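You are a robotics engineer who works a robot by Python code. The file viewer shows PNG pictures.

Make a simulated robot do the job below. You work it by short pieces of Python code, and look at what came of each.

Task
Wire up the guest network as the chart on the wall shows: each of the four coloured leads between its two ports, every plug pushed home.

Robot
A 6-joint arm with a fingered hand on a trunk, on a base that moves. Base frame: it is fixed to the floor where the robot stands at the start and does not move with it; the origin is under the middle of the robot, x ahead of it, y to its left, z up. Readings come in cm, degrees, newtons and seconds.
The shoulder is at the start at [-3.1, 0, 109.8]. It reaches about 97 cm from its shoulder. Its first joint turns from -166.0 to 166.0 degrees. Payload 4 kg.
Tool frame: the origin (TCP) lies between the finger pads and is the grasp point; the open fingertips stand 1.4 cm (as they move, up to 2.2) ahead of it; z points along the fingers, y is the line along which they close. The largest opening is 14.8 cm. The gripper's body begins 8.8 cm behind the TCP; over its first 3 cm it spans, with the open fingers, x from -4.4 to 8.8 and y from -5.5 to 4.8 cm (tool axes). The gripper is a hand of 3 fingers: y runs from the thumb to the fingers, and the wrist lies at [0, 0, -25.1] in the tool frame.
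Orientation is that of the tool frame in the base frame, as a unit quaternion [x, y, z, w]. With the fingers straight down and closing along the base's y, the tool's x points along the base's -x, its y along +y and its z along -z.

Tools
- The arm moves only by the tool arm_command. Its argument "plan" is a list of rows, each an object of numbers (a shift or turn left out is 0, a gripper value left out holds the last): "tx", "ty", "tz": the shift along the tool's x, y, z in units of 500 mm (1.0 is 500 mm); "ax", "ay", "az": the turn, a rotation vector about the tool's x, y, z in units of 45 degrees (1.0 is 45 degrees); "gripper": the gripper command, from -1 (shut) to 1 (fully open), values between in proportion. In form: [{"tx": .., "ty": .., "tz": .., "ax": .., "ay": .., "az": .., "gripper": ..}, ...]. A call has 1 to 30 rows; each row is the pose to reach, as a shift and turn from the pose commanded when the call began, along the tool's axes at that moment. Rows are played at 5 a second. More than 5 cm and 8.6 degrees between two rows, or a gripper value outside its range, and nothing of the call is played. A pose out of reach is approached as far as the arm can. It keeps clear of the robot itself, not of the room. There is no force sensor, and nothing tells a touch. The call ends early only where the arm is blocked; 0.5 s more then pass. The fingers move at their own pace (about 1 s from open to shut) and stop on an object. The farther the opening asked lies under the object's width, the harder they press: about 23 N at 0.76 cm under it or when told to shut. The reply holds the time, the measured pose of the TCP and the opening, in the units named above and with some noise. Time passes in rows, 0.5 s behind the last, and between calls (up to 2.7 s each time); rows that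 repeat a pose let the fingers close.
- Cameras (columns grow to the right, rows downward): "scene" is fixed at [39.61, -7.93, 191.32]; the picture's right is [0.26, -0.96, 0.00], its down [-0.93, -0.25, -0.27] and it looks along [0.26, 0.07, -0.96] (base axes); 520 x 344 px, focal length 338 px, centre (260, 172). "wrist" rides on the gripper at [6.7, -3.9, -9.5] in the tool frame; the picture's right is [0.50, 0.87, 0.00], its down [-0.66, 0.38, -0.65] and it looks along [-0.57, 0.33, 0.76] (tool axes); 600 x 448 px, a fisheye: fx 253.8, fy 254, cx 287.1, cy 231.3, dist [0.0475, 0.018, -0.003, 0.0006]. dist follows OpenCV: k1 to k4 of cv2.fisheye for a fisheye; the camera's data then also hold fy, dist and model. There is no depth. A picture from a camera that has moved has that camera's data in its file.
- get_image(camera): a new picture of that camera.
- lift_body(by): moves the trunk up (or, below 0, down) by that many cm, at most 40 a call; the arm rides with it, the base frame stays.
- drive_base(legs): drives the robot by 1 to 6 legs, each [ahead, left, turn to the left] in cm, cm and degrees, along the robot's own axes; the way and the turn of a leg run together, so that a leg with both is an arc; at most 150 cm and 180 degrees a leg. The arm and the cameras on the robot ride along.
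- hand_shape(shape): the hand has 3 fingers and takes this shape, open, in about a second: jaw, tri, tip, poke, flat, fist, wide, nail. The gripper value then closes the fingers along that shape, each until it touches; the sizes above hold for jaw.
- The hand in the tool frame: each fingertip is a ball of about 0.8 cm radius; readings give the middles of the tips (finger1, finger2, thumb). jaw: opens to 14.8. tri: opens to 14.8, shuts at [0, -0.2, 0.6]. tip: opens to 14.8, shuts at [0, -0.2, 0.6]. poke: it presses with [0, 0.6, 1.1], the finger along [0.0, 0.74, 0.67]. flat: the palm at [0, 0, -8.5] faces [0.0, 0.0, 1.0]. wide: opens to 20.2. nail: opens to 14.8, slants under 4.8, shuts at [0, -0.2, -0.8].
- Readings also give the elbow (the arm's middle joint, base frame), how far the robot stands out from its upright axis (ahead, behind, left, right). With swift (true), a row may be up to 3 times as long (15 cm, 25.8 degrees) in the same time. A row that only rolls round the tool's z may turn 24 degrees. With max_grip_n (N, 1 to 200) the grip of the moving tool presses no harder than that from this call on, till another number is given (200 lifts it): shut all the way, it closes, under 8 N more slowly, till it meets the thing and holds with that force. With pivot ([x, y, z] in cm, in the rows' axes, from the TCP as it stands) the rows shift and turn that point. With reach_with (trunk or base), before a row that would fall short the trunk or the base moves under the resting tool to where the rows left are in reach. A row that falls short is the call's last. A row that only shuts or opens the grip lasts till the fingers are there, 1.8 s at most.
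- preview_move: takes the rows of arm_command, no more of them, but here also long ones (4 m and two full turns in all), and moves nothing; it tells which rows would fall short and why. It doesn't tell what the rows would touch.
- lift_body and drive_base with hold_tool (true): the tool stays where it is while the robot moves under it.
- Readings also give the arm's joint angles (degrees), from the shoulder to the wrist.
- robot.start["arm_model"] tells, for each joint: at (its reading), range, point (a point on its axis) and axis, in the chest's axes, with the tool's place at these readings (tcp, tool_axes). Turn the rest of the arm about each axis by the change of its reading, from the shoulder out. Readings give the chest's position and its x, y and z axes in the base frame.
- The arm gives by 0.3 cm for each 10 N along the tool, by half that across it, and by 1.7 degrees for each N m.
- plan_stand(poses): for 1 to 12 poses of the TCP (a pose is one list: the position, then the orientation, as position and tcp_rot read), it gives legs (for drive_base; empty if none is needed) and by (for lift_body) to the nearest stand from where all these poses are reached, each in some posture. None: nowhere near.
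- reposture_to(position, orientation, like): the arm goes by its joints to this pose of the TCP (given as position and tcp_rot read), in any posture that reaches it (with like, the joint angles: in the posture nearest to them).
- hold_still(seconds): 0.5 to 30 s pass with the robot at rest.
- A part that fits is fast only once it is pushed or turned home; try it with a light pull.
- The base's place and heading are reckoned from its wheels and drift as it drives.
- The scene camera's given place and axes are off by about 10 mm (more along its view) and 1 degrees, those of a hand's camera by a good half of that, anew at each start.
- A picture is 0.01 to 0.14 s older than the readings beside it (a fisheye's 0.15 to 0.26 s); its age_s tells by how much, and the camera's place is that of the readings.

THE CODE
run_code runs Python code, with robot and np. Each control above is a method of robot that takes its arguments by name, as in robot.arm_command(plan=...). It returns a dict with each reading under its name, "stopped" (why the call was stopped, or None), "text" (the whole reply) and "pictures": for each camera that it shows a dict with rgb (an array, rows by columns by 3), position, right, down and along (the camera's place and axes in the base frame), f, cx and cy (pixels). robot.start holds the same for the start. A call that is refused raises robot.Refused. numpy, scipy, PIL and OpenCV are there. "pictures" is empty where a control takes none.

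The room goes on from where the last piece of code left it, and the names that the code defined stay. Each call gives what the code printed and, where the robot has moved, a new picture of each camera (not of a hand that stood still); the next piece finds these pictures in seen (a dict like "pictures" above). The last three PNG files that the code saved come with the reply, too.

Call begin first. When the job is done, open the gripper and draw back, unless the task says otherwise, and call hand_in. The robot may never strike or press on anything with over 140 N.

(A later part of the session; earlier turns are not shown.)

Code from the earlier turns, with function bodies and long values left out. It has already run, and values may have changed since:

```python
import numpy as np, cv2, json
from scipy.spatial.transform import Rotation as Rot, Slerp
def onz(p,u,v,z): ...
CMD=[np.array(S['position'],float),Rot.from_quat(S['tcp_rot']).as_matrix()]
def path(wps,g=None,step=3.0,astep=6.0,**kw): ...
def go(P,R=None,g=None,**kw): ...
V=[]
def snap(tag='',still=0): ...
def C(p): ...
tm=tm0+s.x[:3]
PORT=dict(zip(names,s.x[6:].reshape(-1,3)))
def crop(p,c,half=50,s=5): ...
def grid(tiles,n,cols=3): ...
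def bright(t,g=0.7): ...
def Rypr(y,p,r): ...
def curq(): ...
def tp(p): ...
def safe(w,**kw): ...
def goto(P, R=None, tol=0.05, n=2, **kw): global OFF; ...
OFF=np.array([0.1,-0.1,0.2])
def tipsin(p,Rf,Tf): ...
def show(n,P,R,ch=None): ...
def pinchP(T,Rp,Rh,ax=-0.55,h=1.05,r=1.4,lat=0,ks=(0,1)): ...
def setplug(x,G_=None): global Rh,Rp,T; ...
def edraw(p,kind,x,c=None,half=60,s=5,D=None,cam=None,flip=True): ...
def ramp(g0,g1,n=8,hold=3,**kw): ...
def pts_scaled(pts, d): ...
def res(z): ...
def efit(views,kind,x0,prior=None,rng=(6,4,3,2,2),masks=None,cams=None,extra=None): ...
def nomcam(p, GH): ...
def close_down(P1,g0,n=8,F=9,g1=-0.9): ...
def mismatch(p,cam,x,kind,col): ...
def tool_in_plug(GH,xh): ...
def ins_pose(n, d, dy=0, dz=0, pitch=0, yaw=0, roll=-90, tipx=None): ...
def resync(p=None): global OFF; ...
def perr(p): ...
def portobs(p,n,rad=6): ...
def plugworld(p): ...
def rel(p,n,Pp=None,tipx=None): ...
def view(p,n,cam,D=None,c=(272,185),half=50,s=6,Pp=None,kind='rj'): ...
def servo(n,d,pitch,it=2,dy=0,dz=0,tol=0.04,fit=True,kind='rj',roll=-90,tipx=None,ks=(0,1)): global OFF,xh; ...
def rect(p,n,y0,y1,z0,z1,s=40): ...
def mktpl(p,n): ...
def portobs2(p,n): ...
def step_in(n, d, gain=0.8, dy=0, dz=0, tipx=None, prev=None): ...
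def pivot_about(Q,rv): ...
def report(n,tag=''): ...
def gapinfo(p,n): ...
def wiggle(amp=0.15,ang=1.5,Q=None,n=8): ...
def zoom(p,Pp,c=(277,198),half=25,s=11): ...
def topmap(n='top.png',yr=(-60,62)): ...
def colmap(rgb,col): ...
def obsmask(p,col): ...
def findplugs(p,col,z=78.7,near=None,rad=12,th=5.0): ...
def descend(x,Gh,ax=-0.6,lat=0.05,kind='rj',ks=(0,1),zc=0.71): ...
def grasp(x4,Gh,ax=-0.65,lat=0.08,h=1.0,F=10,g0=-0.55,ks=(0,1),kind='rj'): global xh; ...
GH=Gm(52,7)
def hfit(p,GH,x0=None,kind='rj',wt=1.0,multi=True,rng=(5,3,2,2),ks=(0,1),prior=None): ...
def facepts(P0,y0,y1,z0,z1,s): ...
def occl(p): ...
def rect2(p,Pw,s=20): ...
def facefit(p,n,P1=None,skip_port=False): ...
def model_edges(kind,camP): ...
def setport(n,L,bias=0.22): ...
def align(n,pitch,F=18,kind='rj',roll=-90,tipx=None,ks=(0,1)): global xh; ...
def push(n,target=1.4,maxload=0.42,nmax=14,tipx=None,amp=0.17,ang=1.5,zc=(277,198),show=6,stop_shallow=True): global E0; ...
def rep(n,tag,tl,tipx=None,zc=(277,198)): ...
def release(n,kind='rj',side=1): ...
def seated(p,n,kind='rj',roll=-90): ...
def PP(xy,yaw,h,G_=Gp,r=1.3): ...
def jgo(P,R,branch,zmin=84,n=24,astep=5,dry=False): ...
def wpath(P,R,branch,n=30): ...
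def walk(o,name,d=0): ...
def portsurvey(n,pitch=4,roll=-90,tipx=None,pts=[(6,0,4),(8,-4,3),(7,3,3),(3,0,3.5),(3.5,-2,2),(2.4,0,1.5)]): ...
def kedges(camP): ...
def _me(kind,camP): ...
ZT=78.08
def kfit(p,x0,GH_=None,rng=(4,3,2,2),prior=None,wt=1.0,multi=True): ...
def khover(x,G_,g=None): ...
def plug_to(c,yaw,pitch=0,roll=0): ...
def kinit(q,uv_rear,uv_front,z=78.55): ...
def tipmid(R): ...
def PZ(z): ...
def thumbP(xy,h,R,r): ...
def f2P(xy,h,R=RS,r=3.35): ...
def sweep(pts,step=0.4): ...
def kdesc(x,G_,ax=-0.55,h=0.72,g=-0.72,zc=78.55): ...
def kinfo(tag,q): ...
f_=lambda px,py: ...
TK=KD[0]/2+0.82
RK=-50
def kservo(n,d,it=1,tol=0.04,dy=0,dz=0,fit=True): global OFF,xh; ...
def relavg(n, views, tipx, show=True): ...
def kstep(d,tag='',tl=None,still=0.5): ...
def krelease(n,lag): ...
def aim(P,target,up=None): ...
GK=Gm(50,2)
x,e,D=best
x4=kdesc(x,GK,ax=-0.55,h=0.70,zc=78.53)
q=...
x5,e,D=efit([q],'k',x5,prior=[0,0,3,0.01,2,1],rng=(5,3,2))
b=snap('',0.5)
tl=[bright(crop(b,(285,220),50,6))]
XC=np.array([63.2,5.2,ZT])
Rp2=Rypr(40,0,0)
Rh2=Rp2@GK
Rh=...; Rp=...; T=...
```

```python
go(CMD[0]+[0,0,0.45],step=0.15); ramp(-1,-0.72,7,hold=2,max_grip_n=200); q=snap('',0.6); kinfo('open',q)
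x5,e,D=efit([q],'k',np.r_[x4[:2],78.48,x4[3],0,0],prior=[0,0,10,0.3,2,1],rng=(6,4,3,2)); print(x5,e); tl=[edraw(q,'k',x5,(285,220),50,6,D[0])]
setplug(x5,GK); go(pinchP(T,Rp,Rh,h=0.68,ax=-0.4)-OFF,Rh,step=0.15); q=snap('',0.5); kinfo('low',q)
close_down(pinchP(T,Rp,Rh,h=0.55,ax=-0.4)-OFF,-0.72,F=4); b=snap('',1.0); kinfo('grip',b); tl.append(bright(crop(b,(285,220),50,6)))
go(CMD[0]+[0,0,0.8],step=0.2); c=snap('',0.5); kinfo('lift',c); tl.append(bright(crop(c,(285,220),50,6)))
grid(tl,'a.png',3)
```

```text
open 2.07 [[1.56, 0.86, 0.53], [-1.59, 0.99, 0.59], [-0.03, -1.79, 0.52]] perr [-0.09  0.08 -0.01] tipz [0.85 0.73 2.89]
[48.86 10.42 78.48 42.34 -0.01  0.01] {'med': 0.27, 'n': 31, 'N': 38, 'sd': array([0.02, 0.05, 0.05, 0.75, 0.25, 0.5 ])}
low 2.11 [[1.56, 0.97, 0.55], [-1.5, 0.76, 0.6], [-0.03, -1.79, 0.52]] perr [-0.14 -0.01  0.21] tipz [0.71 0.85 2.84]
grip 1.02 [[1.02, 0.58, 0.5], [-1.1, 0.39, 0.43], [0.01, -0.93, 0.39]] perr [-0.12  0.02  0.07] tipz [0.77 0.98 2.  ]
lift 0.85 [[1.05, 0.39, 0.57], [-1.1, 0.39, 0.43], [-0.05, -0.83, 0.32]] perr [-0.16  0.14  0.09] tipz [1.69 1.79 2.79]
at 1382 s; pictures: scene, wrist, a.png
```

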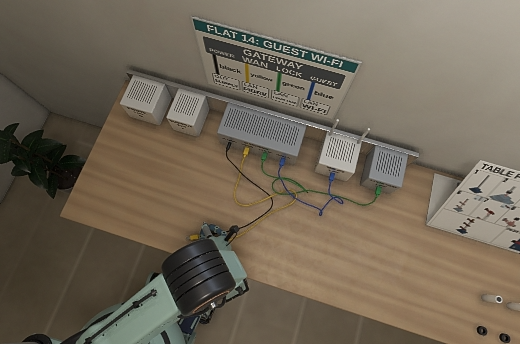

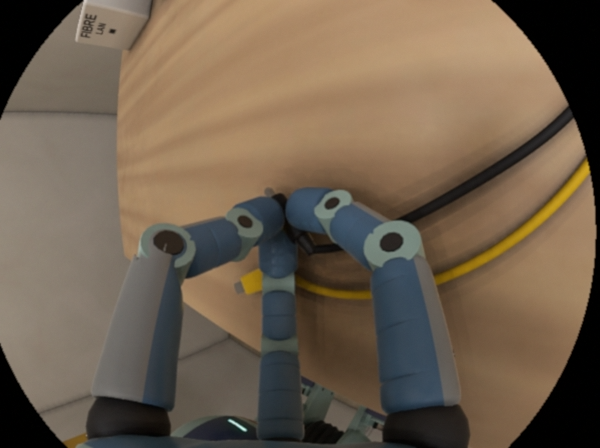

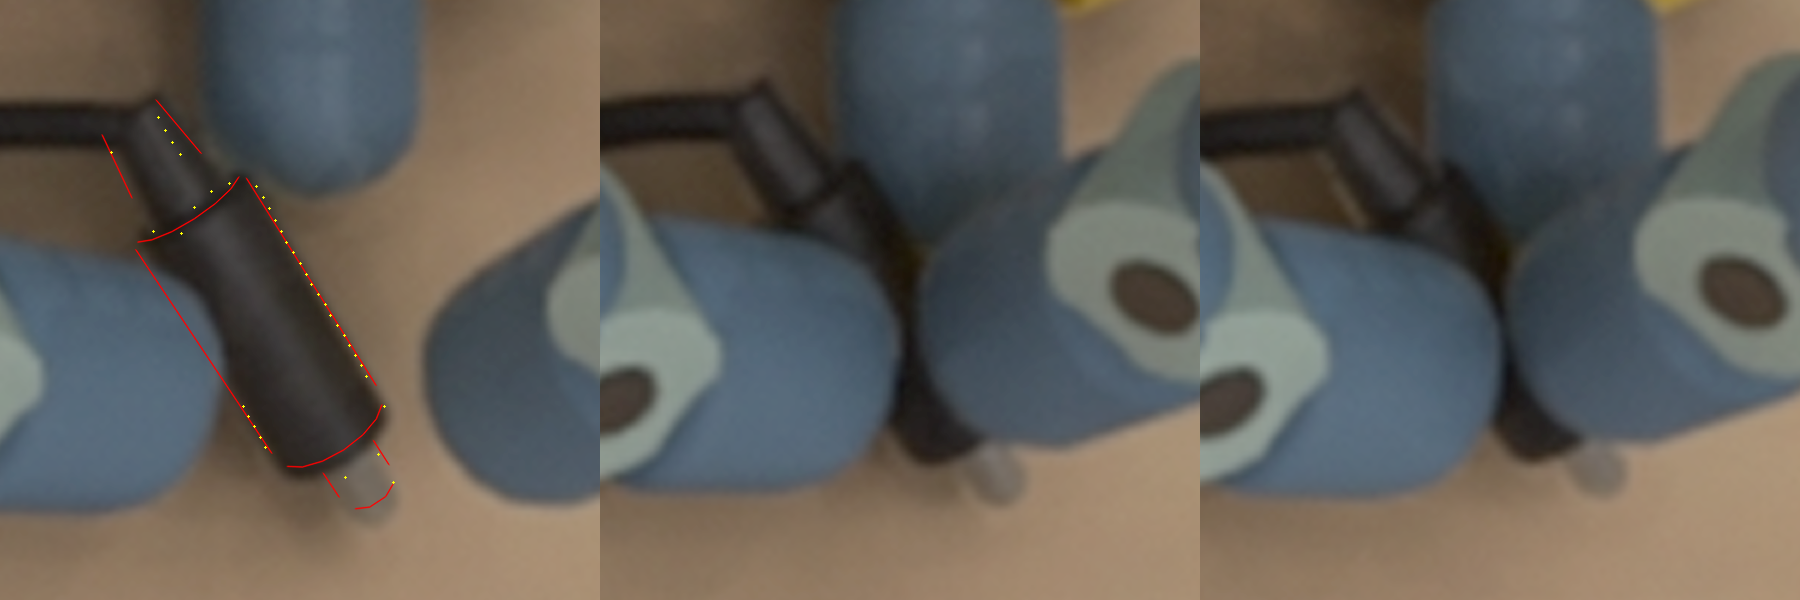

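```python
tl=[]
safe([(pinchP(XC,Rp2,Rh2,h=1.45,ax=0)-OFF,Rh2)],step=0.8,astep=1.5); c=snap('',0); tl.append(bright(crop(c,(285,220),50,6)))
go(pinchP(XC,Rp2,Rh2,h=1.05,ax=0)-OFF,Rh2,step=0.25); Rp,Rh,T=Rp2,Rh2,XC
c=snap('',0.5); kinfo('on cord',c); tl.append(bright(crop(c,(285,220),50,6)))
ramp(-1,-0.75,7,hold=2,max_grip_n=200); d_=snap('',0.8); kinfo('open',d_); tl.append(bright(crop(d_,(285,220),50,6)))
grid(tl,'a.png',3)
```

```text
on cord 0.82 [[1.07, 0.34, 0.48], [-1.1, 0.39, 0.43], [-0.05, -0.83, 0.32]] perr [-0.05 -0.03 -0.11] tipz [1.29 1.3  2.29]
open 1.83 [[1.51, 0.87, 0.61], [-1.57, 0.8, 0.59], [-0.03, -1.79, 0.57]] perr [-0.06 -0.05 -0.1 ] tipz [0.8  0.89 2.87]
at 1392 s; pictures: scene, wrist, a.png
```

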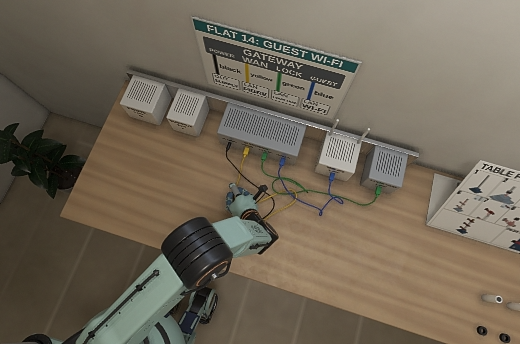

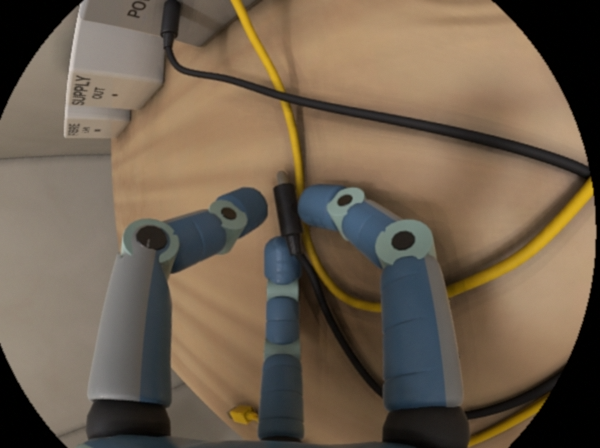

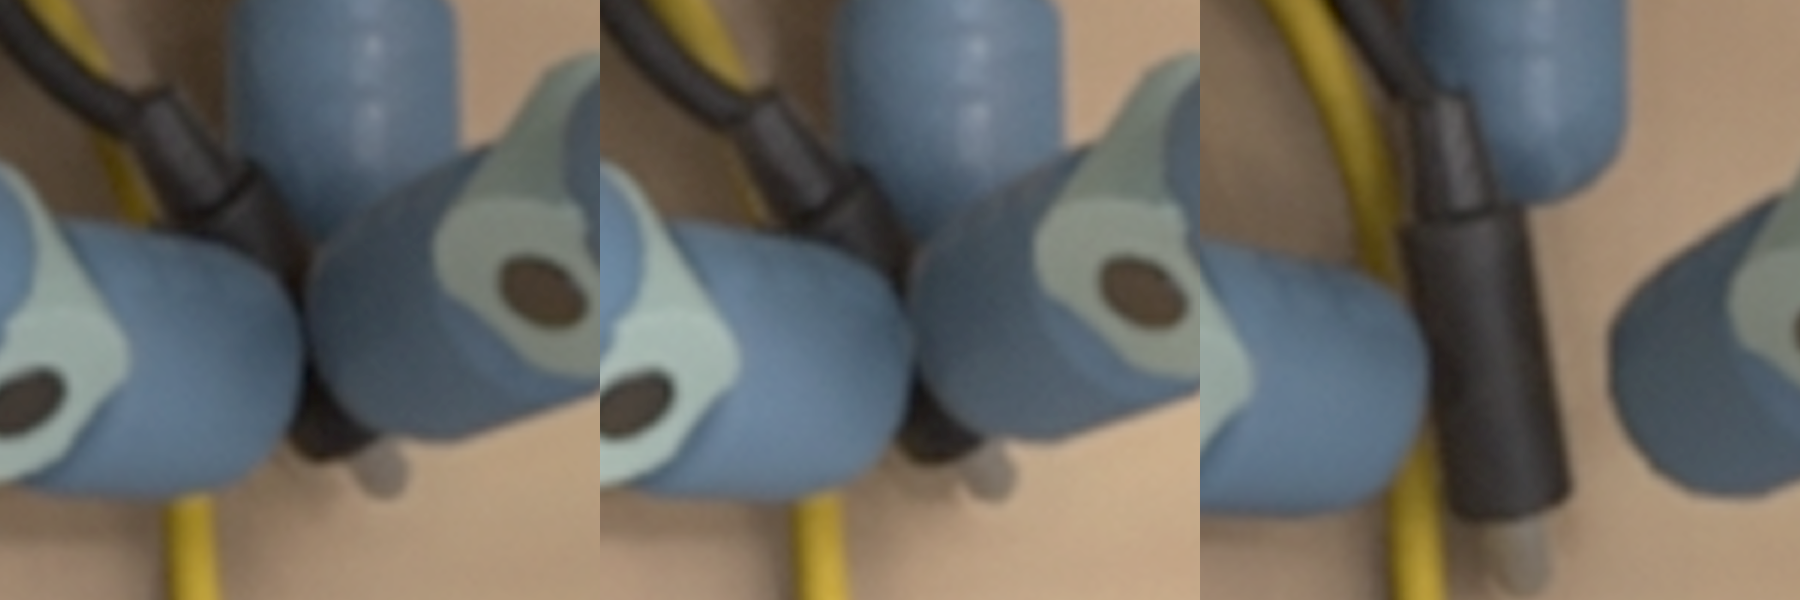

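```python
f_=lambda px,py:np.array([285,220])-(np.array([px-1200,py])-300)/6
for z in(78.55,79.0):
    x0=kinit(d_,f_(1462,215),f_(1515,500),z=z)
    xx,e,D=efit([d_],'k',x0,prior=[0,0,0.5,0.01,0.01,1],rng=(4,3,2,2)); print(x0,xx,e)
tl=[edraw(d_,'k',xx,(285,220),60,7,D[0])]
print('tips',tipsin(d_,Rypr(xx[3],0,0),xx[:3]))
for uv in[f_(1417,580),f_(1412,480),f_(1385,250),f_(1355,130),f_(1300,20)]: print((Rypr(xx[3],0,0).T@(onz(C(d_),*uv,78.22)-xx[:3])).round(2))
grid(tl,'a.png',1)
```

```text
[64.14  6.01 78.55  7.71  0.    0.  ] [64.2   5.65 78.9  11.15  4.78  0.01] {'med': 0.2, 'n': 49, 'N': 50, 'sd': array([0.01, 0.09, 0.09, 1.61, 1.74, 0.5 ])}
[64.16  5.6  79.    7.71  0.    0.  ] [64.2   5.66 78.89 11.24  4.77  0.01] {'med': 0.23, 'n': 49, 'N': 50, 'sd': array([0.01, 0.08, 0.09, 1.6 , 1.74, 0.5 ])}
tips [[-0.46 -1.64 -0.01]
 [-2.01  1.03  0.08]
 [ 0.21  0.54  2.06]]
[ 1.71 -0.75 -0.67]
[ 0.86 -0.54 -0.67]
[-1.13 -0.24 -0.67]
[-2.21 -0.26 -0.67]
[-3.24 -0.59 -0.67]
at 1392 s; pictures: a.png
```

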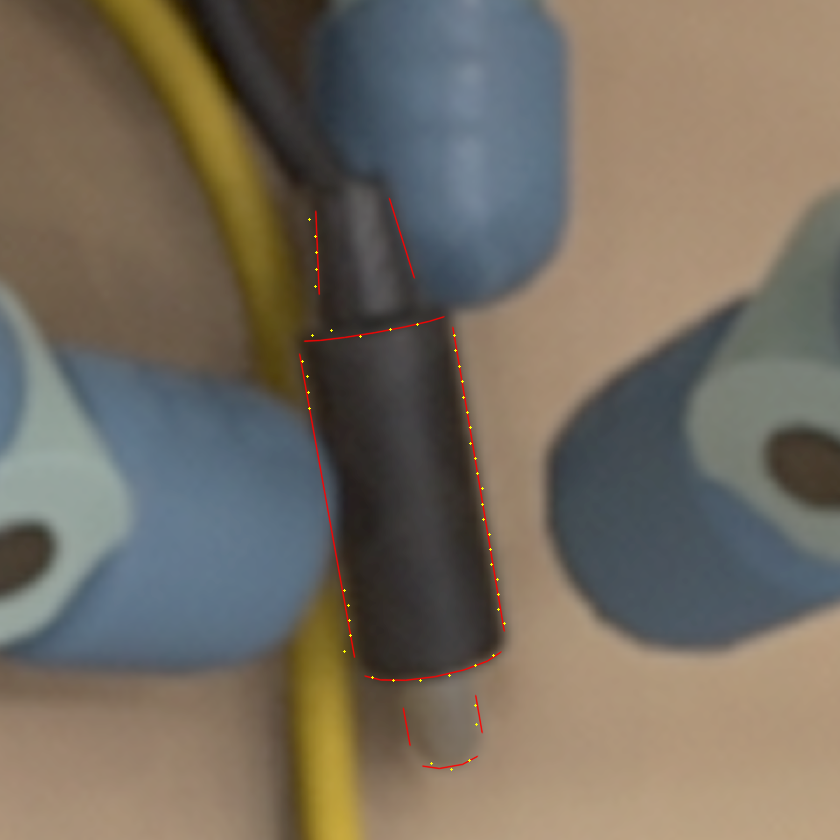

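```python
xk=xx.copy(); xk[3]=14; setplug(xk,GK); show('k',pinchP(T,Rp,Rh),Rh)
P1=pinchP(T,Rp,Rh,h=1.05,ax=-0.7,lat=0.05)-OFF; P0,R0=CMD[0].copy(),CMD[1].copy()
Rmid=Rot.from_matrix([R0,Rh]).mean().as_matrix()
safe([((P0+P1)/2+Rp@[0,0.08,0],Rmid),(P1,Rh)],step=0.2,astep=2); q=snap('',0.5); kinfo('turned',q)
x6,e,D=efit([q],'k',xx,prior=[0,0,0.5,0.01,0.01,1],rng=(7,5,3,2,2)); print(x6,e); print(tipsin(q,Rypr(x6[3],0,0),x6[:3]))
grid([edraw(q,'k',x6,(285,220),60,7,D[0])],'a.png',1)
```

```text
k [  31   44  123  -53  -50 -171] ok | [ 31  44 123 127  50   9] ok
turned 1.94 [[1.57, 0.88, 0.51], [-1.45, 0.8, 0.54], [-0.03, -1.79, 0.57]] perr [-0.31 -0.06 -0.11] tipz [0.86 0.91 2.86]
[64.6   5.91 78.64  2.08  4.72  0.  ] {'med': 0.13, 'n': 52, 'N': 54, 'sd': array([0.04, 0.08, 0.09, 1.2 , 1.28, 0.5 ])}
[[-1.23 -1.95  0.3 ]
 [-1.87  1.    0.35]
 [ 0.11  0.01  2.31]]
at 1396 s; pictures: scene, wrist, a.png
```

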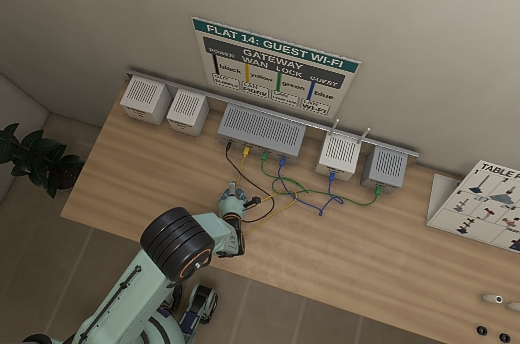

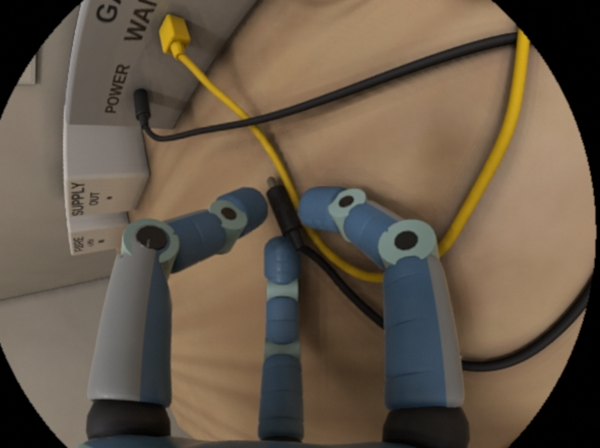

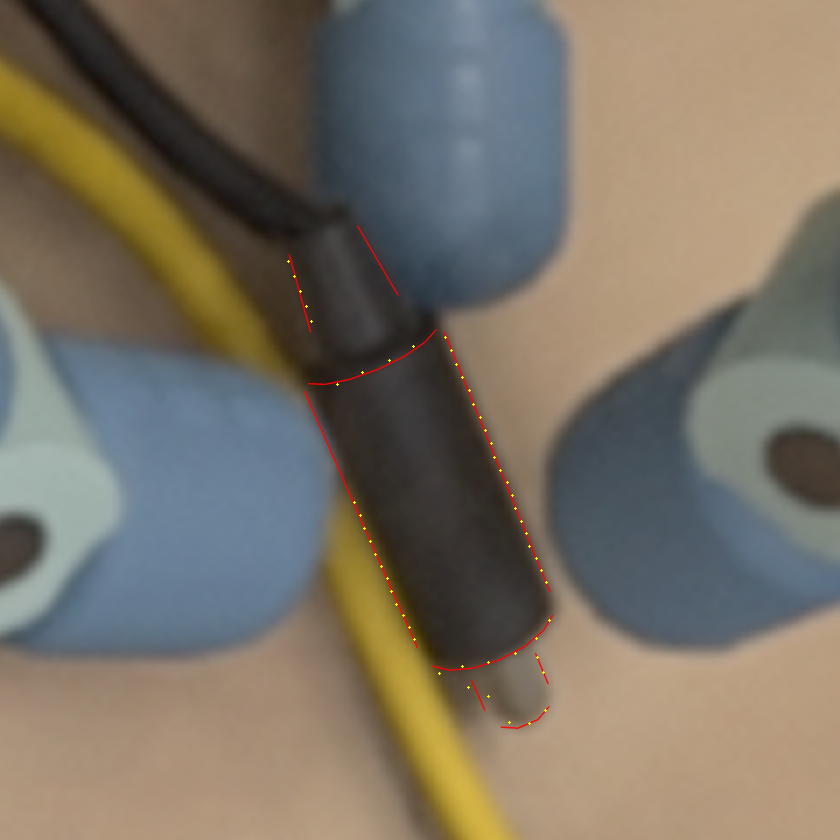

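```python
xk=x6.copy(); xk[3]=3; setplug(xk,GK); show('k',pinchP(T,Rp,Rh),Rh)
go(CMD[0]+Rp@[-0.2,0.45,0.25],step=0.2); ramp(-0.75,-0.68,3,hold=1)
P1=pinchP(T,Rp,Rh,h=1.25,ax=-0.6,lat=-0.1)-OFF
safe([(P1,Rh)],step=0.25,astep=2); p=goto(pinchP(T,Rp,Rh,h=1.1,ax=-0.6,lat=-0.15),Rh,n=1,step=0.2); q=snap('',0.5); kinfo('turned',q)
x7,e,D=efit([q],'k',x6,prior=[0,0,0.5,0.01,0.01,1],rng=(6,4,3,2,2)); print(x7,e); print(tipsin(q,Rypr(x7[3],0,0),x7[:3]))
grid([edraw(q,'k',x7,(285,220),60,7,D[0])],'a.png',1)
```

```text
k [  26   43  127  -35  -51 -175] NO | [ 26  43 127 145  51   5] ok
turned 2.43 [[1.72, 1.08, 0.59], [-1.71, 1.01, 0.57], [-0.01, -1.95, 0.63]] perr [-0.   -0.02  0.01] tipz [0.8  0.89 3.1 ]
[64.75  5.82 78.89  2.16  5.41  0.  ] {'med': 0.04, 'n': 53, 'N': 56, 'sd': array([0.05, 0.06, 0.08, 0.87, 1.04, 0.5 ])}
[[-0.95 -1.83 -0.01]
 [-1.07  1.6   0.07]
 [ 0.96 -0.03  2.28]]
at 1401 s; pictures: scene, wrist, a.png
```

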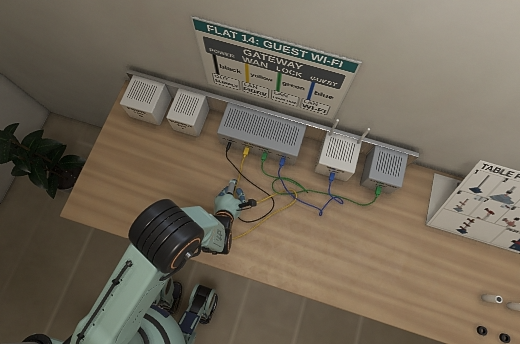

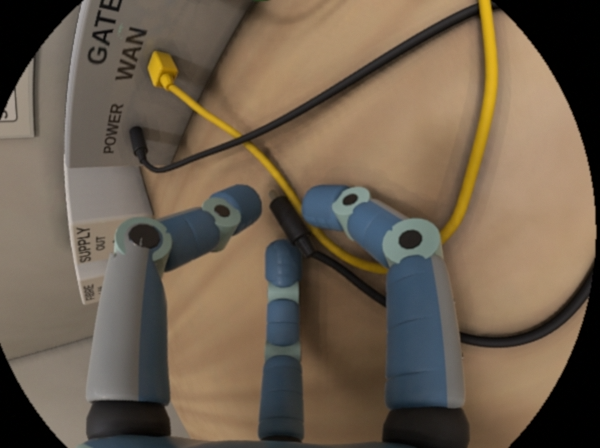

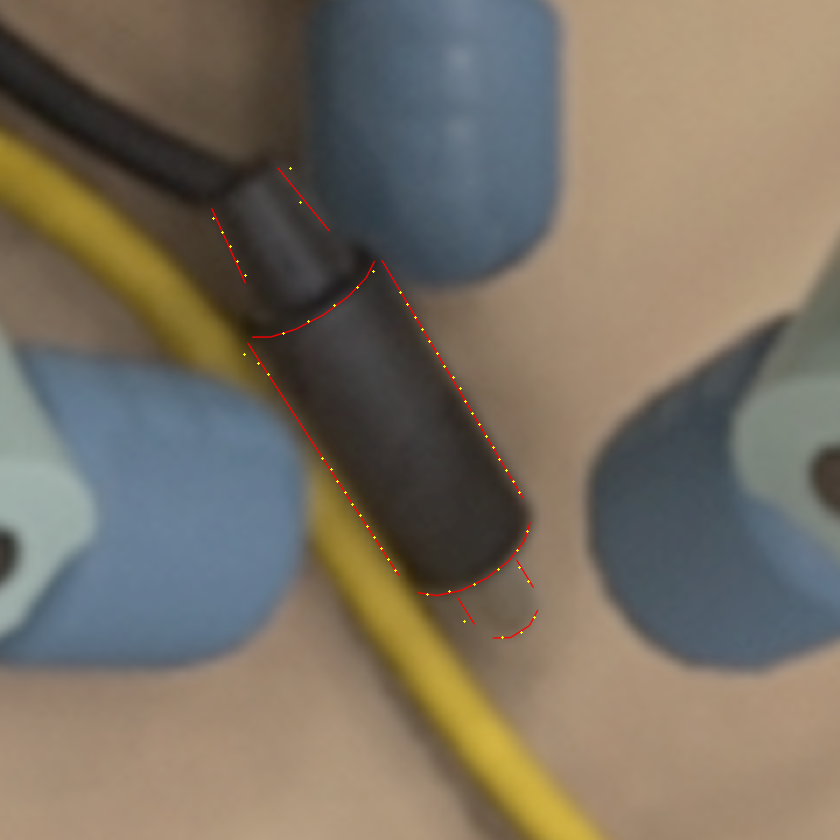

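```python
close_down(pinchP(T,Rp,Rh,h=0.62,ax=-0.5,lat=-0.25)-OFF,-0.68,F=7); b=snap('',1.0); kinfo('grip',b)
go(CMD[0]+[0,0,1.5],step=0.25); c=snap('',0.5); kinfo('lift',c); tl=[]
out=[kfit(c,[xo,0.1,zo,6,pt,0],multi=False,rng=(3,2,2)) for pt in(-4,4) for xo in(-0.1,0.2) for zo in(0.45,0.7)]
for r in out: print(r[0].round(2),r[1])
out.sort(key=lambda r:-r[1]['n']+r[1]['med']*5)
grid([bright(crop(b,(285,220),50,6))]+[edraw(c,'k',r[0],(285,220),50,6,r[2][0],r[3]) for r in out[:2]],'a.png',3)
```

```text
grip 1.89 [[1.16, 0.48, 0.4], [-1.12, 0.41, 0.44], [-0.03, -1.07, 0.28]] perr [-0.26  0.04  0.08] tipz [0.99 1.03 2.26]
lift 1.89 [[1.16, 0.48, 0.4], [-1.12, 0.41, 0.44], [-0.03, -1.07, 0.28]] perr [-0.21  0.01  0.04] tipz [2.45 2.49 3.72]
[-0.12  0.02  0.46  4.74 -0.56  0.  ] {'med': 0.2, 'n': 9, 'N': 10, 'tips': [[-0.37, -1.14, 0.21], [-0.38, 1.14, 0.24], [0.46, 0.08, 1.5]], 'psi,rho,t': [2.3, 0.0, 51.4]}
[ 0.27  0.26  1.12 19.91 -8.06 -0.  ] {'med': 0.54, 'n': 6, 'N': 7, 'tips': [[-1.15, -1.1, -0.29], [-0.57, 1.1, -0.34], [0.12, -0.13, 0.84]], 'psi,rho,t': [-12.8, -1.8, 44.1]}
[0.5  0.11 0.4  6.93 2.16 0.  ] {'med': 0.18, 'n': 21, 'N': 25, 'tips': [[-1.05, -1.14, 0.23], [-0.97, 1.14, 0.26], [-0.24, 0.05, 1.56]], 'psi,rho,t': [0.1, -0.0, 54.2]}
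[ 0.39  0.17  0.76 11.47 -0.28 -0.  ] {'med': 0.22, 'n': 11, 'N': 12, 'tips': [[-1.03, -1.13, -0.09], [-0.78, 1.13, -0.06], [-0.08, -0.01, 1.2]], 'psi,rho,t': [-4.5, -0.0, 51.7]}
[-0.13  0.01  0.47  4.24 -0.61  0.  ] {'med': 0.24, 'n': 9, 'N': 11, 'tips': [[-0.34, -1.14, 0.2], [-0.38, 1.14, 0.23], [0.47, 0.09, 1.49]], 'psi,rho,t': [2.8, 0.0, 51.4]}
[-0.4  -0.02  0.87 -1.23 -1.34  0.  ] {'med': 0.63, 'n': 6, 'N': 9, 'tips': [[0.03, -1.13, -0.21], [-0.22, 1.13, -0.17], [0.74, 0.17, 1.07]], 'psi,rho,t': [8.2, 0.2, 50.7]}
[0.42 0.06 0.47 4.9  1.27 0.  ] {'med': 0.44, 'n': 21, 'N': 24, 'tips': [[-0.92, -1.14, 0.17], [-0.93, 1.14, 0.2], [-0.13, 0.08, 1.49]], 'psi,rho,t': [2.1, -0.0, 53.3]}
[ 0.46  0.09  0.48  5.86  4.38 -0.  ] {'med': 0.18, 'n': 20, 'N': 22, 'tips': [[-0.99, -1.14, 0.11], [-0.96, 1.14, 0.14], [-0.25, 0.06, 1.46]], 'psi,rho,t': [1.1, -0.1, 56.4]}
at 1426 s; pictures: scene, wrist, a.png
```

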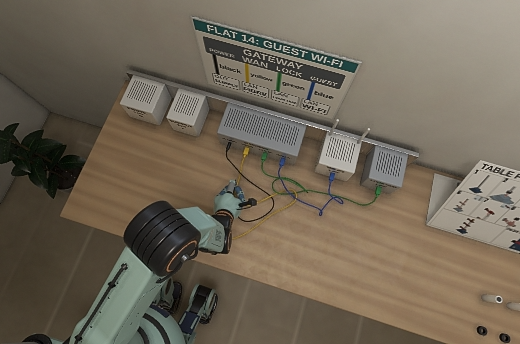

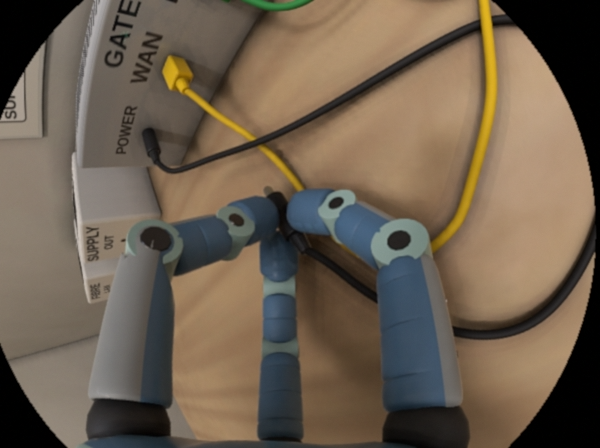

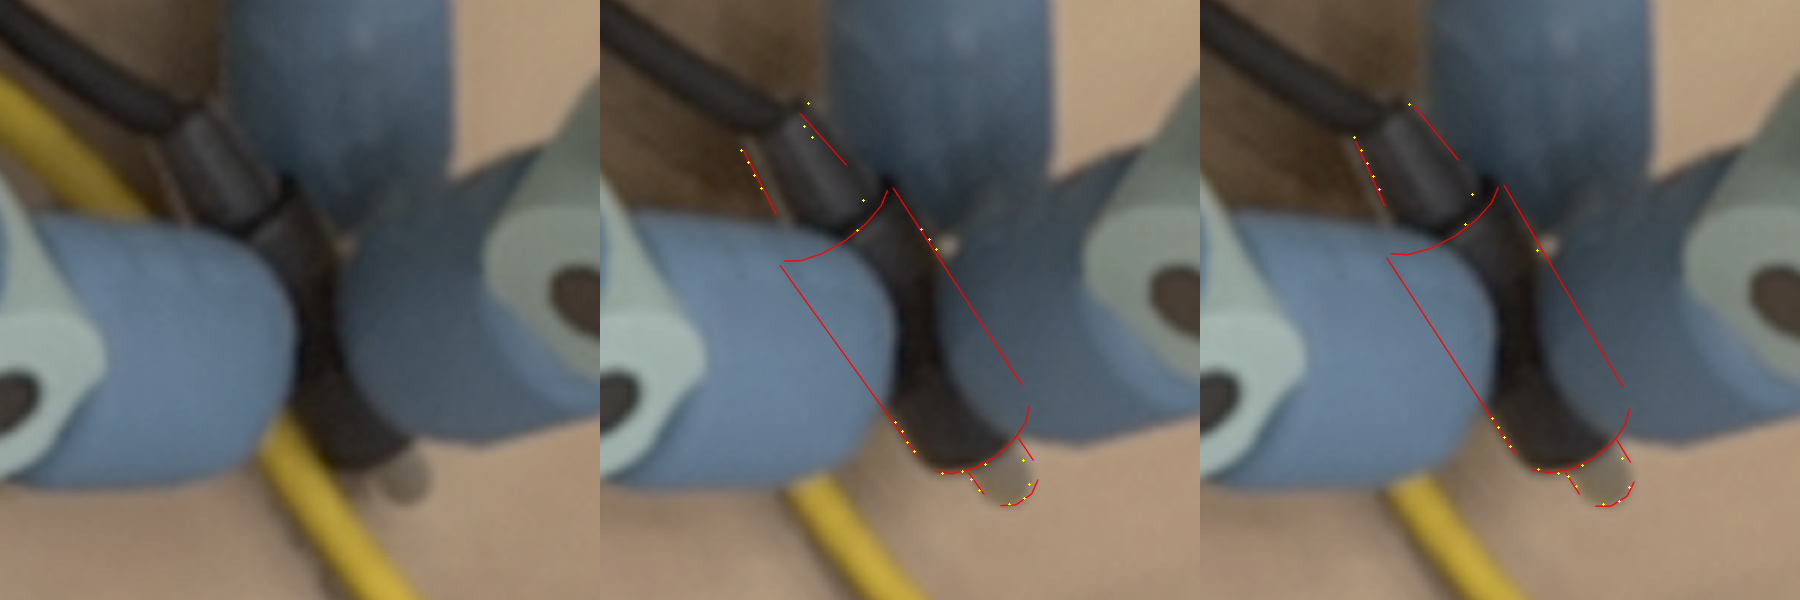

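```python
xh=np.array([0.46,0.09,0.48,5.9,3.5,0]); P0,R0=CMD[0].copy(),CMD[1].copy()
w=[(P0+[-1,2,1],R0),(P0+[-2.5,4,0.5],R0),(P0+[-1,2,1.5],R0),(P0+[-3,4,0.5],R0),(P0+[-3,6,1],R0)]
safe(w,step=2.5); q=snap('',5.0); kinfo('test',q)
xx,e,D,cam=kfit(q,xh,multi=False,rng=(3,2,2)); print(xx,e)
grid([edraw(c,'k',xh,(285,220),50,8,None,cam),edraw(q,'k',xh,(285,220),50,8,D[0],cam)],'a.png',2)
n='SUPPLY'; o,Gt=tool_in_plug(GH,xh)
P,R=ins_pose(n,11,-3,5,pitch=0,roll=RK,tipx=TK); show('p',P,R); print(curq())
```

```text
test 1.92 [[1.16, 0.48, 0.4], [-1.12, 0.41, 0.44], [-0.03, -1.07, 0.28]] perr [-0.17  0.19 -0.1 ] tipz [3.31 3.35 4.57]
[ 0.48  0.1   0.46  6.7   4.2  -0.  ] {'med': 0.13, 'n': 21, 'N': 22, 'tips': [[-1.03, -1.14, 0.13], [-0.97, 1.14, 0.17], [-0.27, 0.05, 1.49]], 'psi,rho,t': [0.3, -0.0, 56.2]}
p [-27  40 128  58 -69 118] ok | [ -27   40  128 -122   69  -62] ok
[ 19.1  38.2 137.4 154.5  54.5   1.6]
at 1435 s; pictures: scene, wrist, a.png
```

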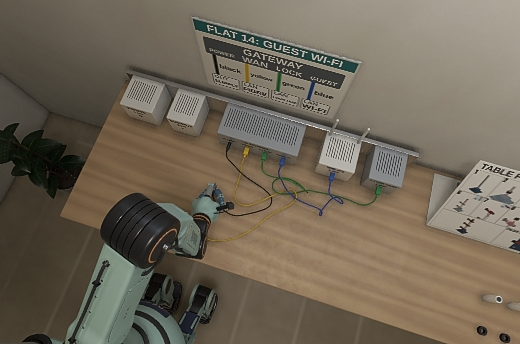

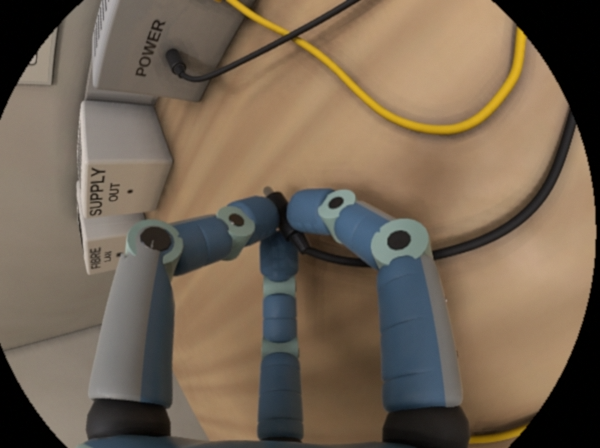

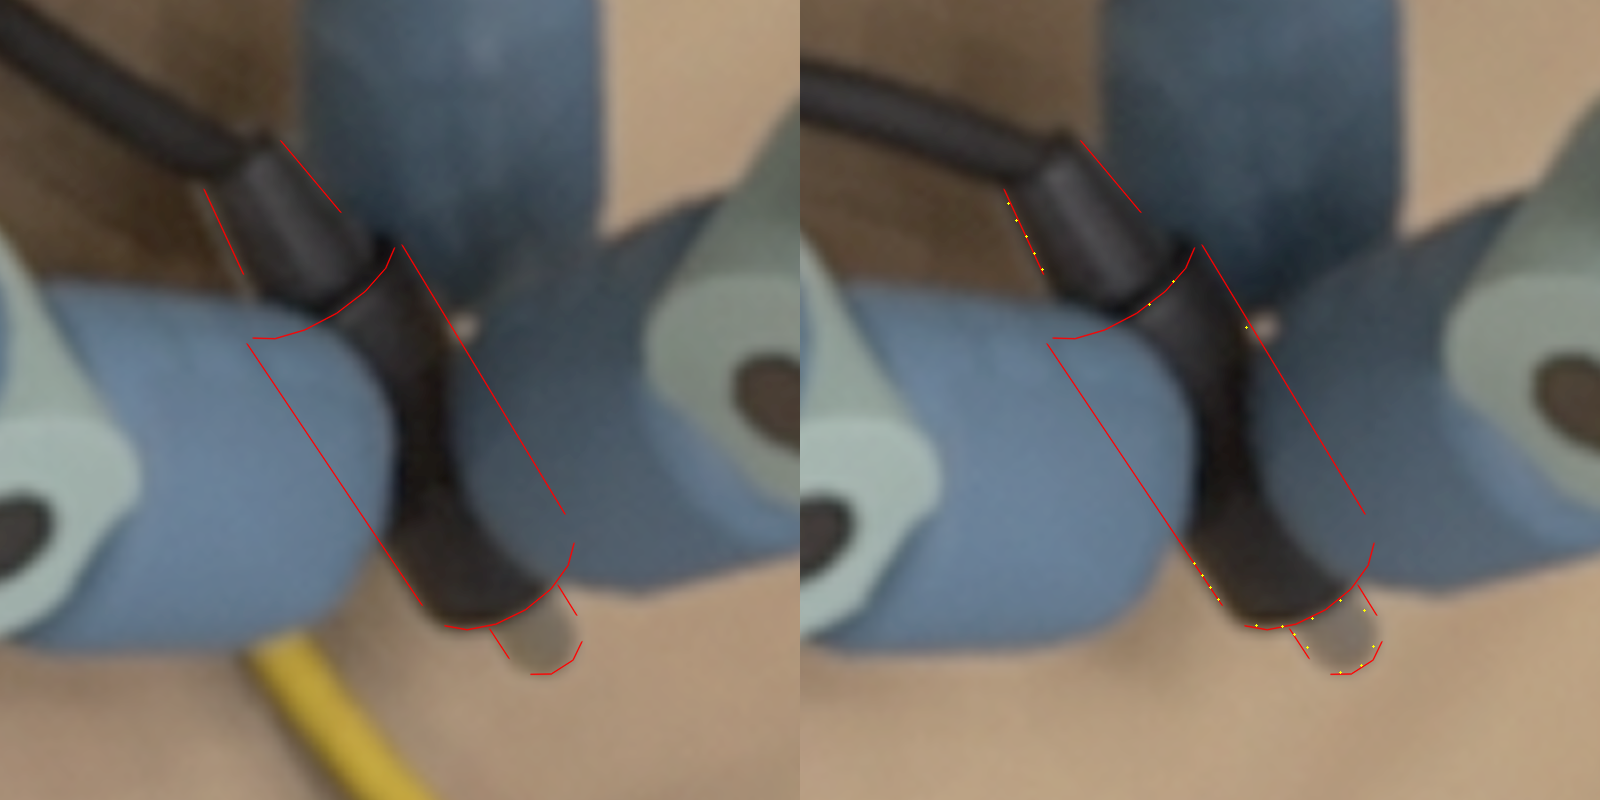

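```python
xh=xx.copy(); o,Gt=tool_in_plug(GH,xh)
safe([(CMD[0]+[1.5,0,3],CMD[1])],step=1)
P,R=ins_pose(n,11,-4,2,pitch=0,roll=RK,tipx=TK)
w=wpath(P,R,0)
for P_,R_ in w[::4]: print(P_.round(1),Rot.from_matrix(R_@Gt.T).as_euler('ZYX',degrees=True).round(),(P_+R_@tm).round())
r=path(w,step=1.5,astep=4); print(r['stopped'],curq().round()); resync(snap('',0.7)); kinfo('carried',V[-1]); print(CMD[0],P)
xx,e,D,cam=kfit(V[-1],xh,multi=False,rng=(3,2,2)); print(xx,e)
grid([edraw(V[-1],'k',xx,(285,220),50,7,D[0],cam)],'a.png',1)
```

```text
range [-26.  26. 120.  55. -72.   9.] [ 19.  46. 135. 149.  45. 123.]
[62.8 12.2 85.3] [6. 8. 2.] [59.  5. 94.]
[63.2 14.  85.3] [ 8. 18.  4.] [62.  6. 94.]
[63.5 15.9 85.4] [ 8. 28.  0.] [64.  9. 95.]
[63.8 17.7 85.4] [  3.  35. -11.] [65. 12. 96.]
[64.1 19.6 85.4] [ -5.  35. -26.] [65. 17. 97.]
[64.4 21.4 85.4] [-11.  28. -40.] [65. 21. 97.]
[64.8 23.3 85.4] [-10.  16. -48.] [63. 25. 97.]
[65.1 25.1 85.4] [ -5.   3. -50.] [60. 27. 96.]
None [-26.  46. 127.  55. -72. 124.]
carried 1.92 [[1.16, 0.48, 0.4], [-1.12, 0.41, 0.44], [-0.03, -1.07, 0.28]] perr [0. 0. 0.] tipz [7.85 6.13 7.81]
[64.87 25.29 85.45] [65.15 25.58 85.44]
[ 0.51  0.09  0.45  6.   -0.13 -0.  ] {'med': 0.02, 'n': 21, 'N': 21, 'tips': [[-1.02, -1.14, 0.22], [-0.99, 1.14, 0.25], [-0.18, 0.07, 1.52]], 'psi,rho,t': [1.0, 0.0, 51.9]}
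at 1446 s; pictures: scene, wrist, a.png
```

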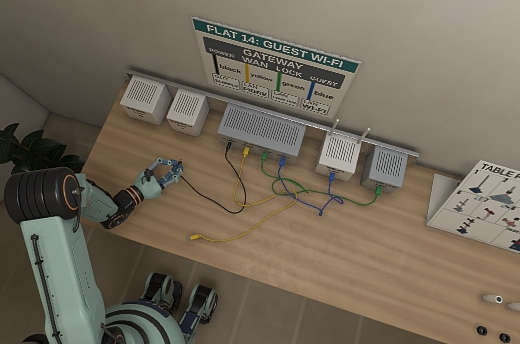

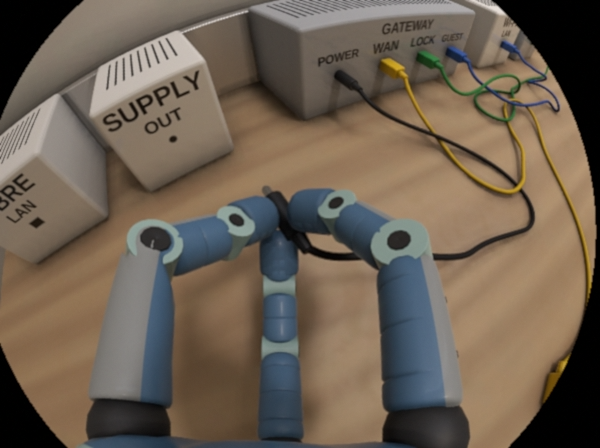

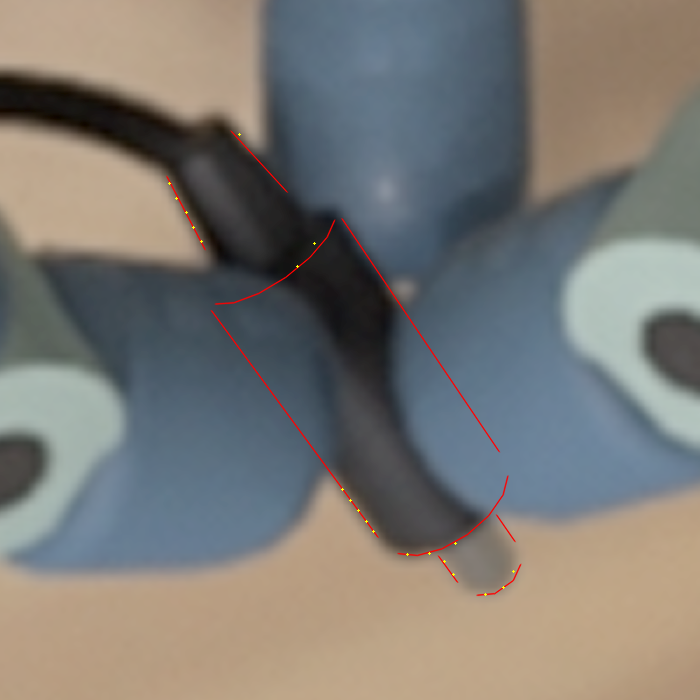

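```python
xh=np.array([0.49,0.095,0.455,6.3,1.8,0])
L=portsurvey(n,pitch=0,roll=RK,tipx=TK,pts=[(6,-2,2),(5,2.5,1.5),(3,0,1.5),(2.5,0,0)])
XS=np.array([kfit(q,xh,multi=False,rng=(3,2,2))[0] for q in L]); print(XS.round(2)); xh=np.median(XS,0)
print(PORT[n]); setport(n,L); mktpl(L[-1],n); k0=len(V)
p1=kservo(n,1.6); p2=kservo(n,0.9); mktpl(p2,n); setport(n,L+V[k0:])
r,dv=relavg(n,V[k0:],TK)
cam=nomcam(p2,GH)[0]
grid([view(p1,n,cam,c=(270,195),half=45,s=8,kind='k'),view(p2,n,cam,c=(270,195),half=45,s=8,kind='k')],'a.png',2); kinfo('',p2)
```

```text
[[ 0.51  0.1   0.43  6.5   0.82 -0.  ]
 [ 0.48  0.07  0.47  4.9  -1.48 -0.  ]
 [ 0.54  0.11  0.42  6.74  1.3  -0.  ]
 [ 0.5   0.08  0.43  5.65  0.46  0.  ]]
[79.46 28.33 82.97]
SUPPLY mean [79.46 28.36 82.99] sd [0.06 0.03 0.05]
d 1.6 tip [-1.74  0.19 -0.29] [-1.72  0.17 -0.27] ang [  0.19  -0.58 -50.3 ] [ 0.49  0.09  0.44  5.54 -0.86 -0.  ] 21
d 1.6 tip [-1.43  0.06  0.1 ] [-1.42  0.07  0.1 ] ang [  0.12  -0.94 -50.28] [ 0.49  0.09  0.44  5.29 -0.31  0.  ] 22
d 0.9 tip [-0.92  0.07  0.06] [-0.89  0.07  0.08] ang [ -0.42  -0.27 -50.2 ] [ 0.49  0.08  0.44  5.2  -0.69 -0.  ] 21
d 0.9 tip [-0.72 -0.01  0.05] [-0.71 -0.01  0.05] ang [ -0.51  -0.07 -50.2 ] [ 0.51  0.09  0.43  5.53 -0.06 -0.  ] 22
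SUPPLY mean [79.57 28.35 82.99] sd [0.12 0.08 0.08]
cmd [-1.62  0.2  -0.08] img [-1.79  0.18 -0.22] fused [-1.79  0.18 -0.22]
cmd [-1.52  0.02  0.19] img [-1.48  0.08  0.14] fused [-1.51  0.09  0.18]
cmd [-0.81 -0.01  0.15] img [-0.94  0.07  0.11] fused [-0.91  0.06  0.06]
cmd [-0.8  -0.07  0.09] img [-0.76 -0.    0.09] fused [-0.77  0.    0.1 ]
 1.92 [[1.16, 0.48, 0.4], [-1.14, 0.42, 0.41], [-0.03, -1.07, 0.28]] perr [0.21 0.07 0.05] tipz [5.99 4.25 5.89]
at 1460 s; pictures: scene, wrist, a.png
```

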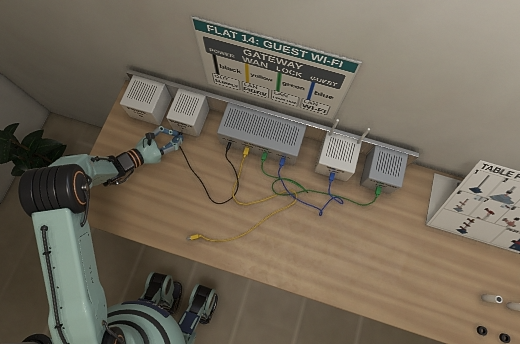

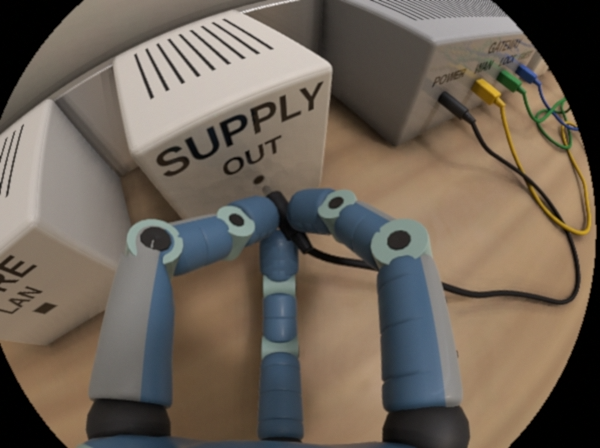

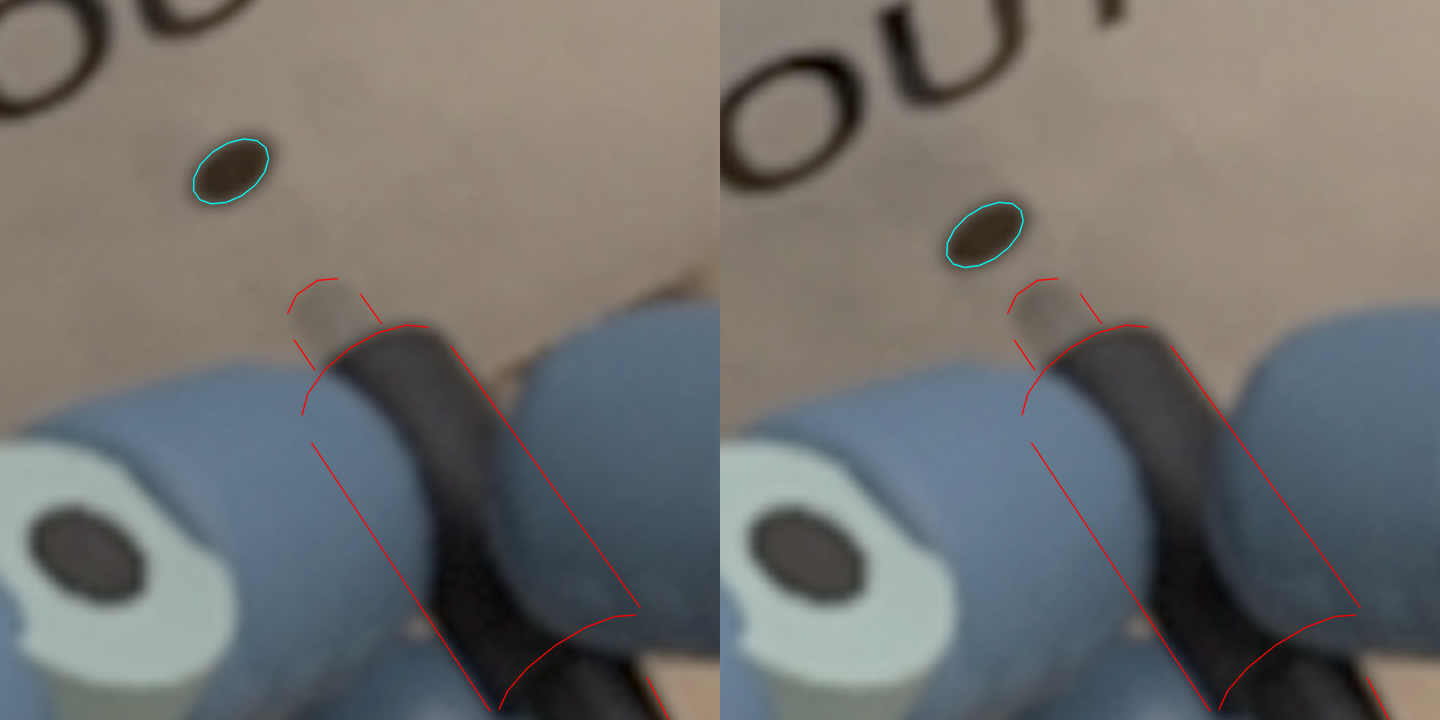

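```python
import inspect
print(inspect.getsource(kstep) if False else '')
DP=np.mean([tp(q)[0]-q['cP'] for q in V[-4:]],0)
print(DP)
tl=[]
r=kstep([0.45,0,-0.08],'',tl)
r=kstep([0.15,0,0],'1',tl)
grid(tl,'a.png',3)
```

```text
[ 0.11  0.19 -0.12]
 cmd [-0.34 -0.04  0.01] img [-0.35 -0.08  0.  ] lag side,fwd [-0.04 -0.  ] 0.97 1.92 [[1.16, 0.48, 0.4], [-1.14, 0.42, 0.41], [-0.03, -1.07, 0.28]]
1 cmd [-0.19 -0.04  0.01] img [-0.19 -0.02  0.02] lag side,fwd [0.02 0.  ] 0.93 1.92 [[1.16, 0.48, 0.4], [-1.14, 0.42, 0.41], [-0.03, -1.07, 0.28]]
at 1465 s; pictures: scene, wrist, a.png
```

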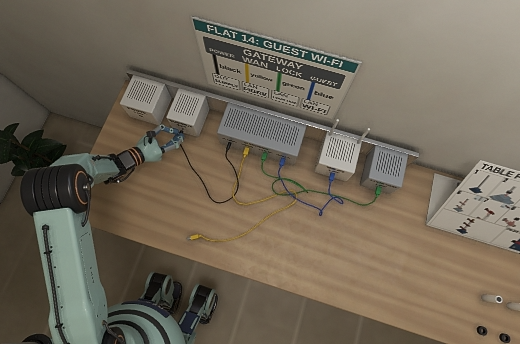

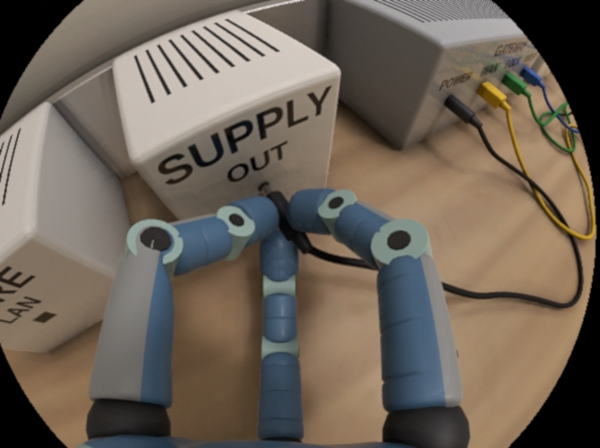

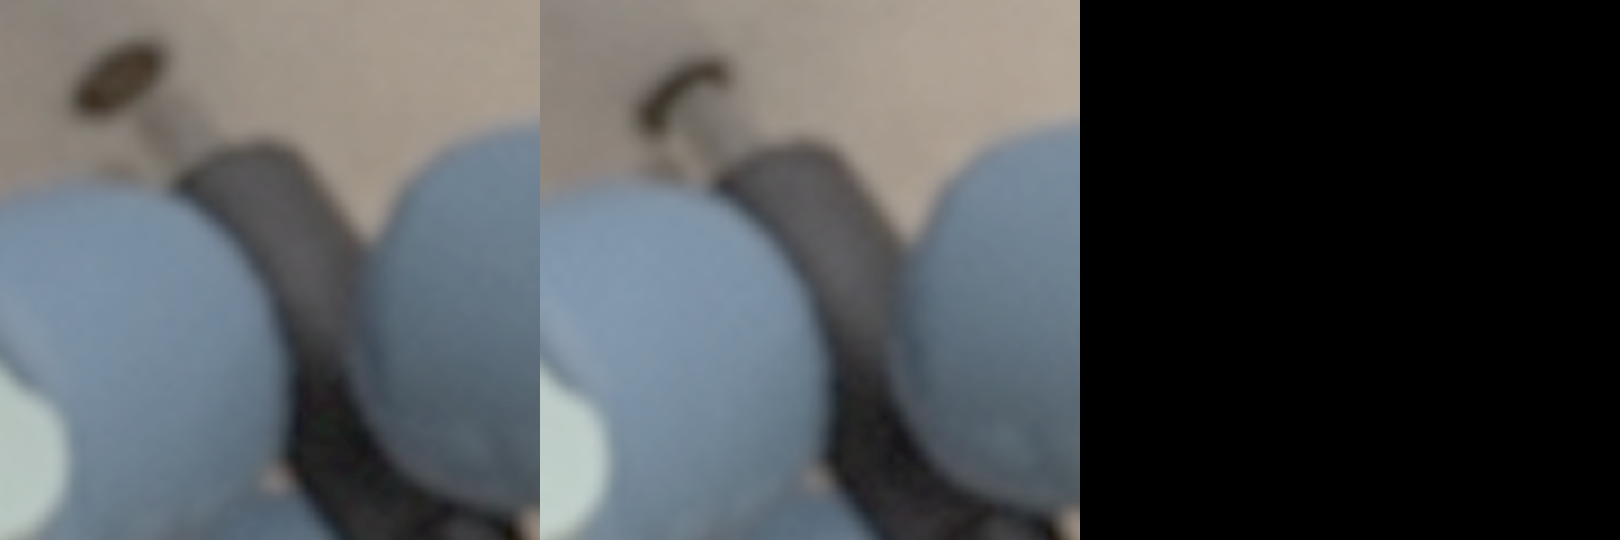

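```python
tl=[]
for k in range(2,6):
    r=kstep([0.15,0,0],str(k),tl)
grid(tl,'a.png',2)
```

```text
2 cmd [-0.04 -0.04  0.01] img [-0.05 -0.08  0.  ] lag side,fwd [-0.04  0.  ] 0.96 1.92 [[1.16, 0.48, 0.4], [-1.14, 0.42, 0.41], [-0.03, -1.07, 0.28]]
3 cmd [ 0.11 -0.04  0.01] img [ 0.03 -0.04  0.01] lag side,fwd [-0.03 -0.06] 0.96 1.92 [[1.16, 0.48, 0.4], [-1.14, 0.42, 0.41], [-0.03, -1.07, 0.28]]
4 cmd [ 0.26 -0.04  0.01] img [ 0.14 -0.09  0.03] lag side,fwd [-0.08 -0.07] 0.96 1.92 [[1.16, 0.48, 0.4], [-1.14, 0.42, 0.41], [-0.03, -1.07, 0.28]]
5 cmd [ 0.41 -0.04  0.01] img [ 0.29 -0.06 -0.03] lag side,fwd [-0.05 -0.11] 0.94 1.92 [[1.16, 0.48, 0.4], [-1.06, 0.45, 0.38], [-0.03, -1.07, 0.28]]
at 1472 s; pictures: scene, wrist, a.png
```

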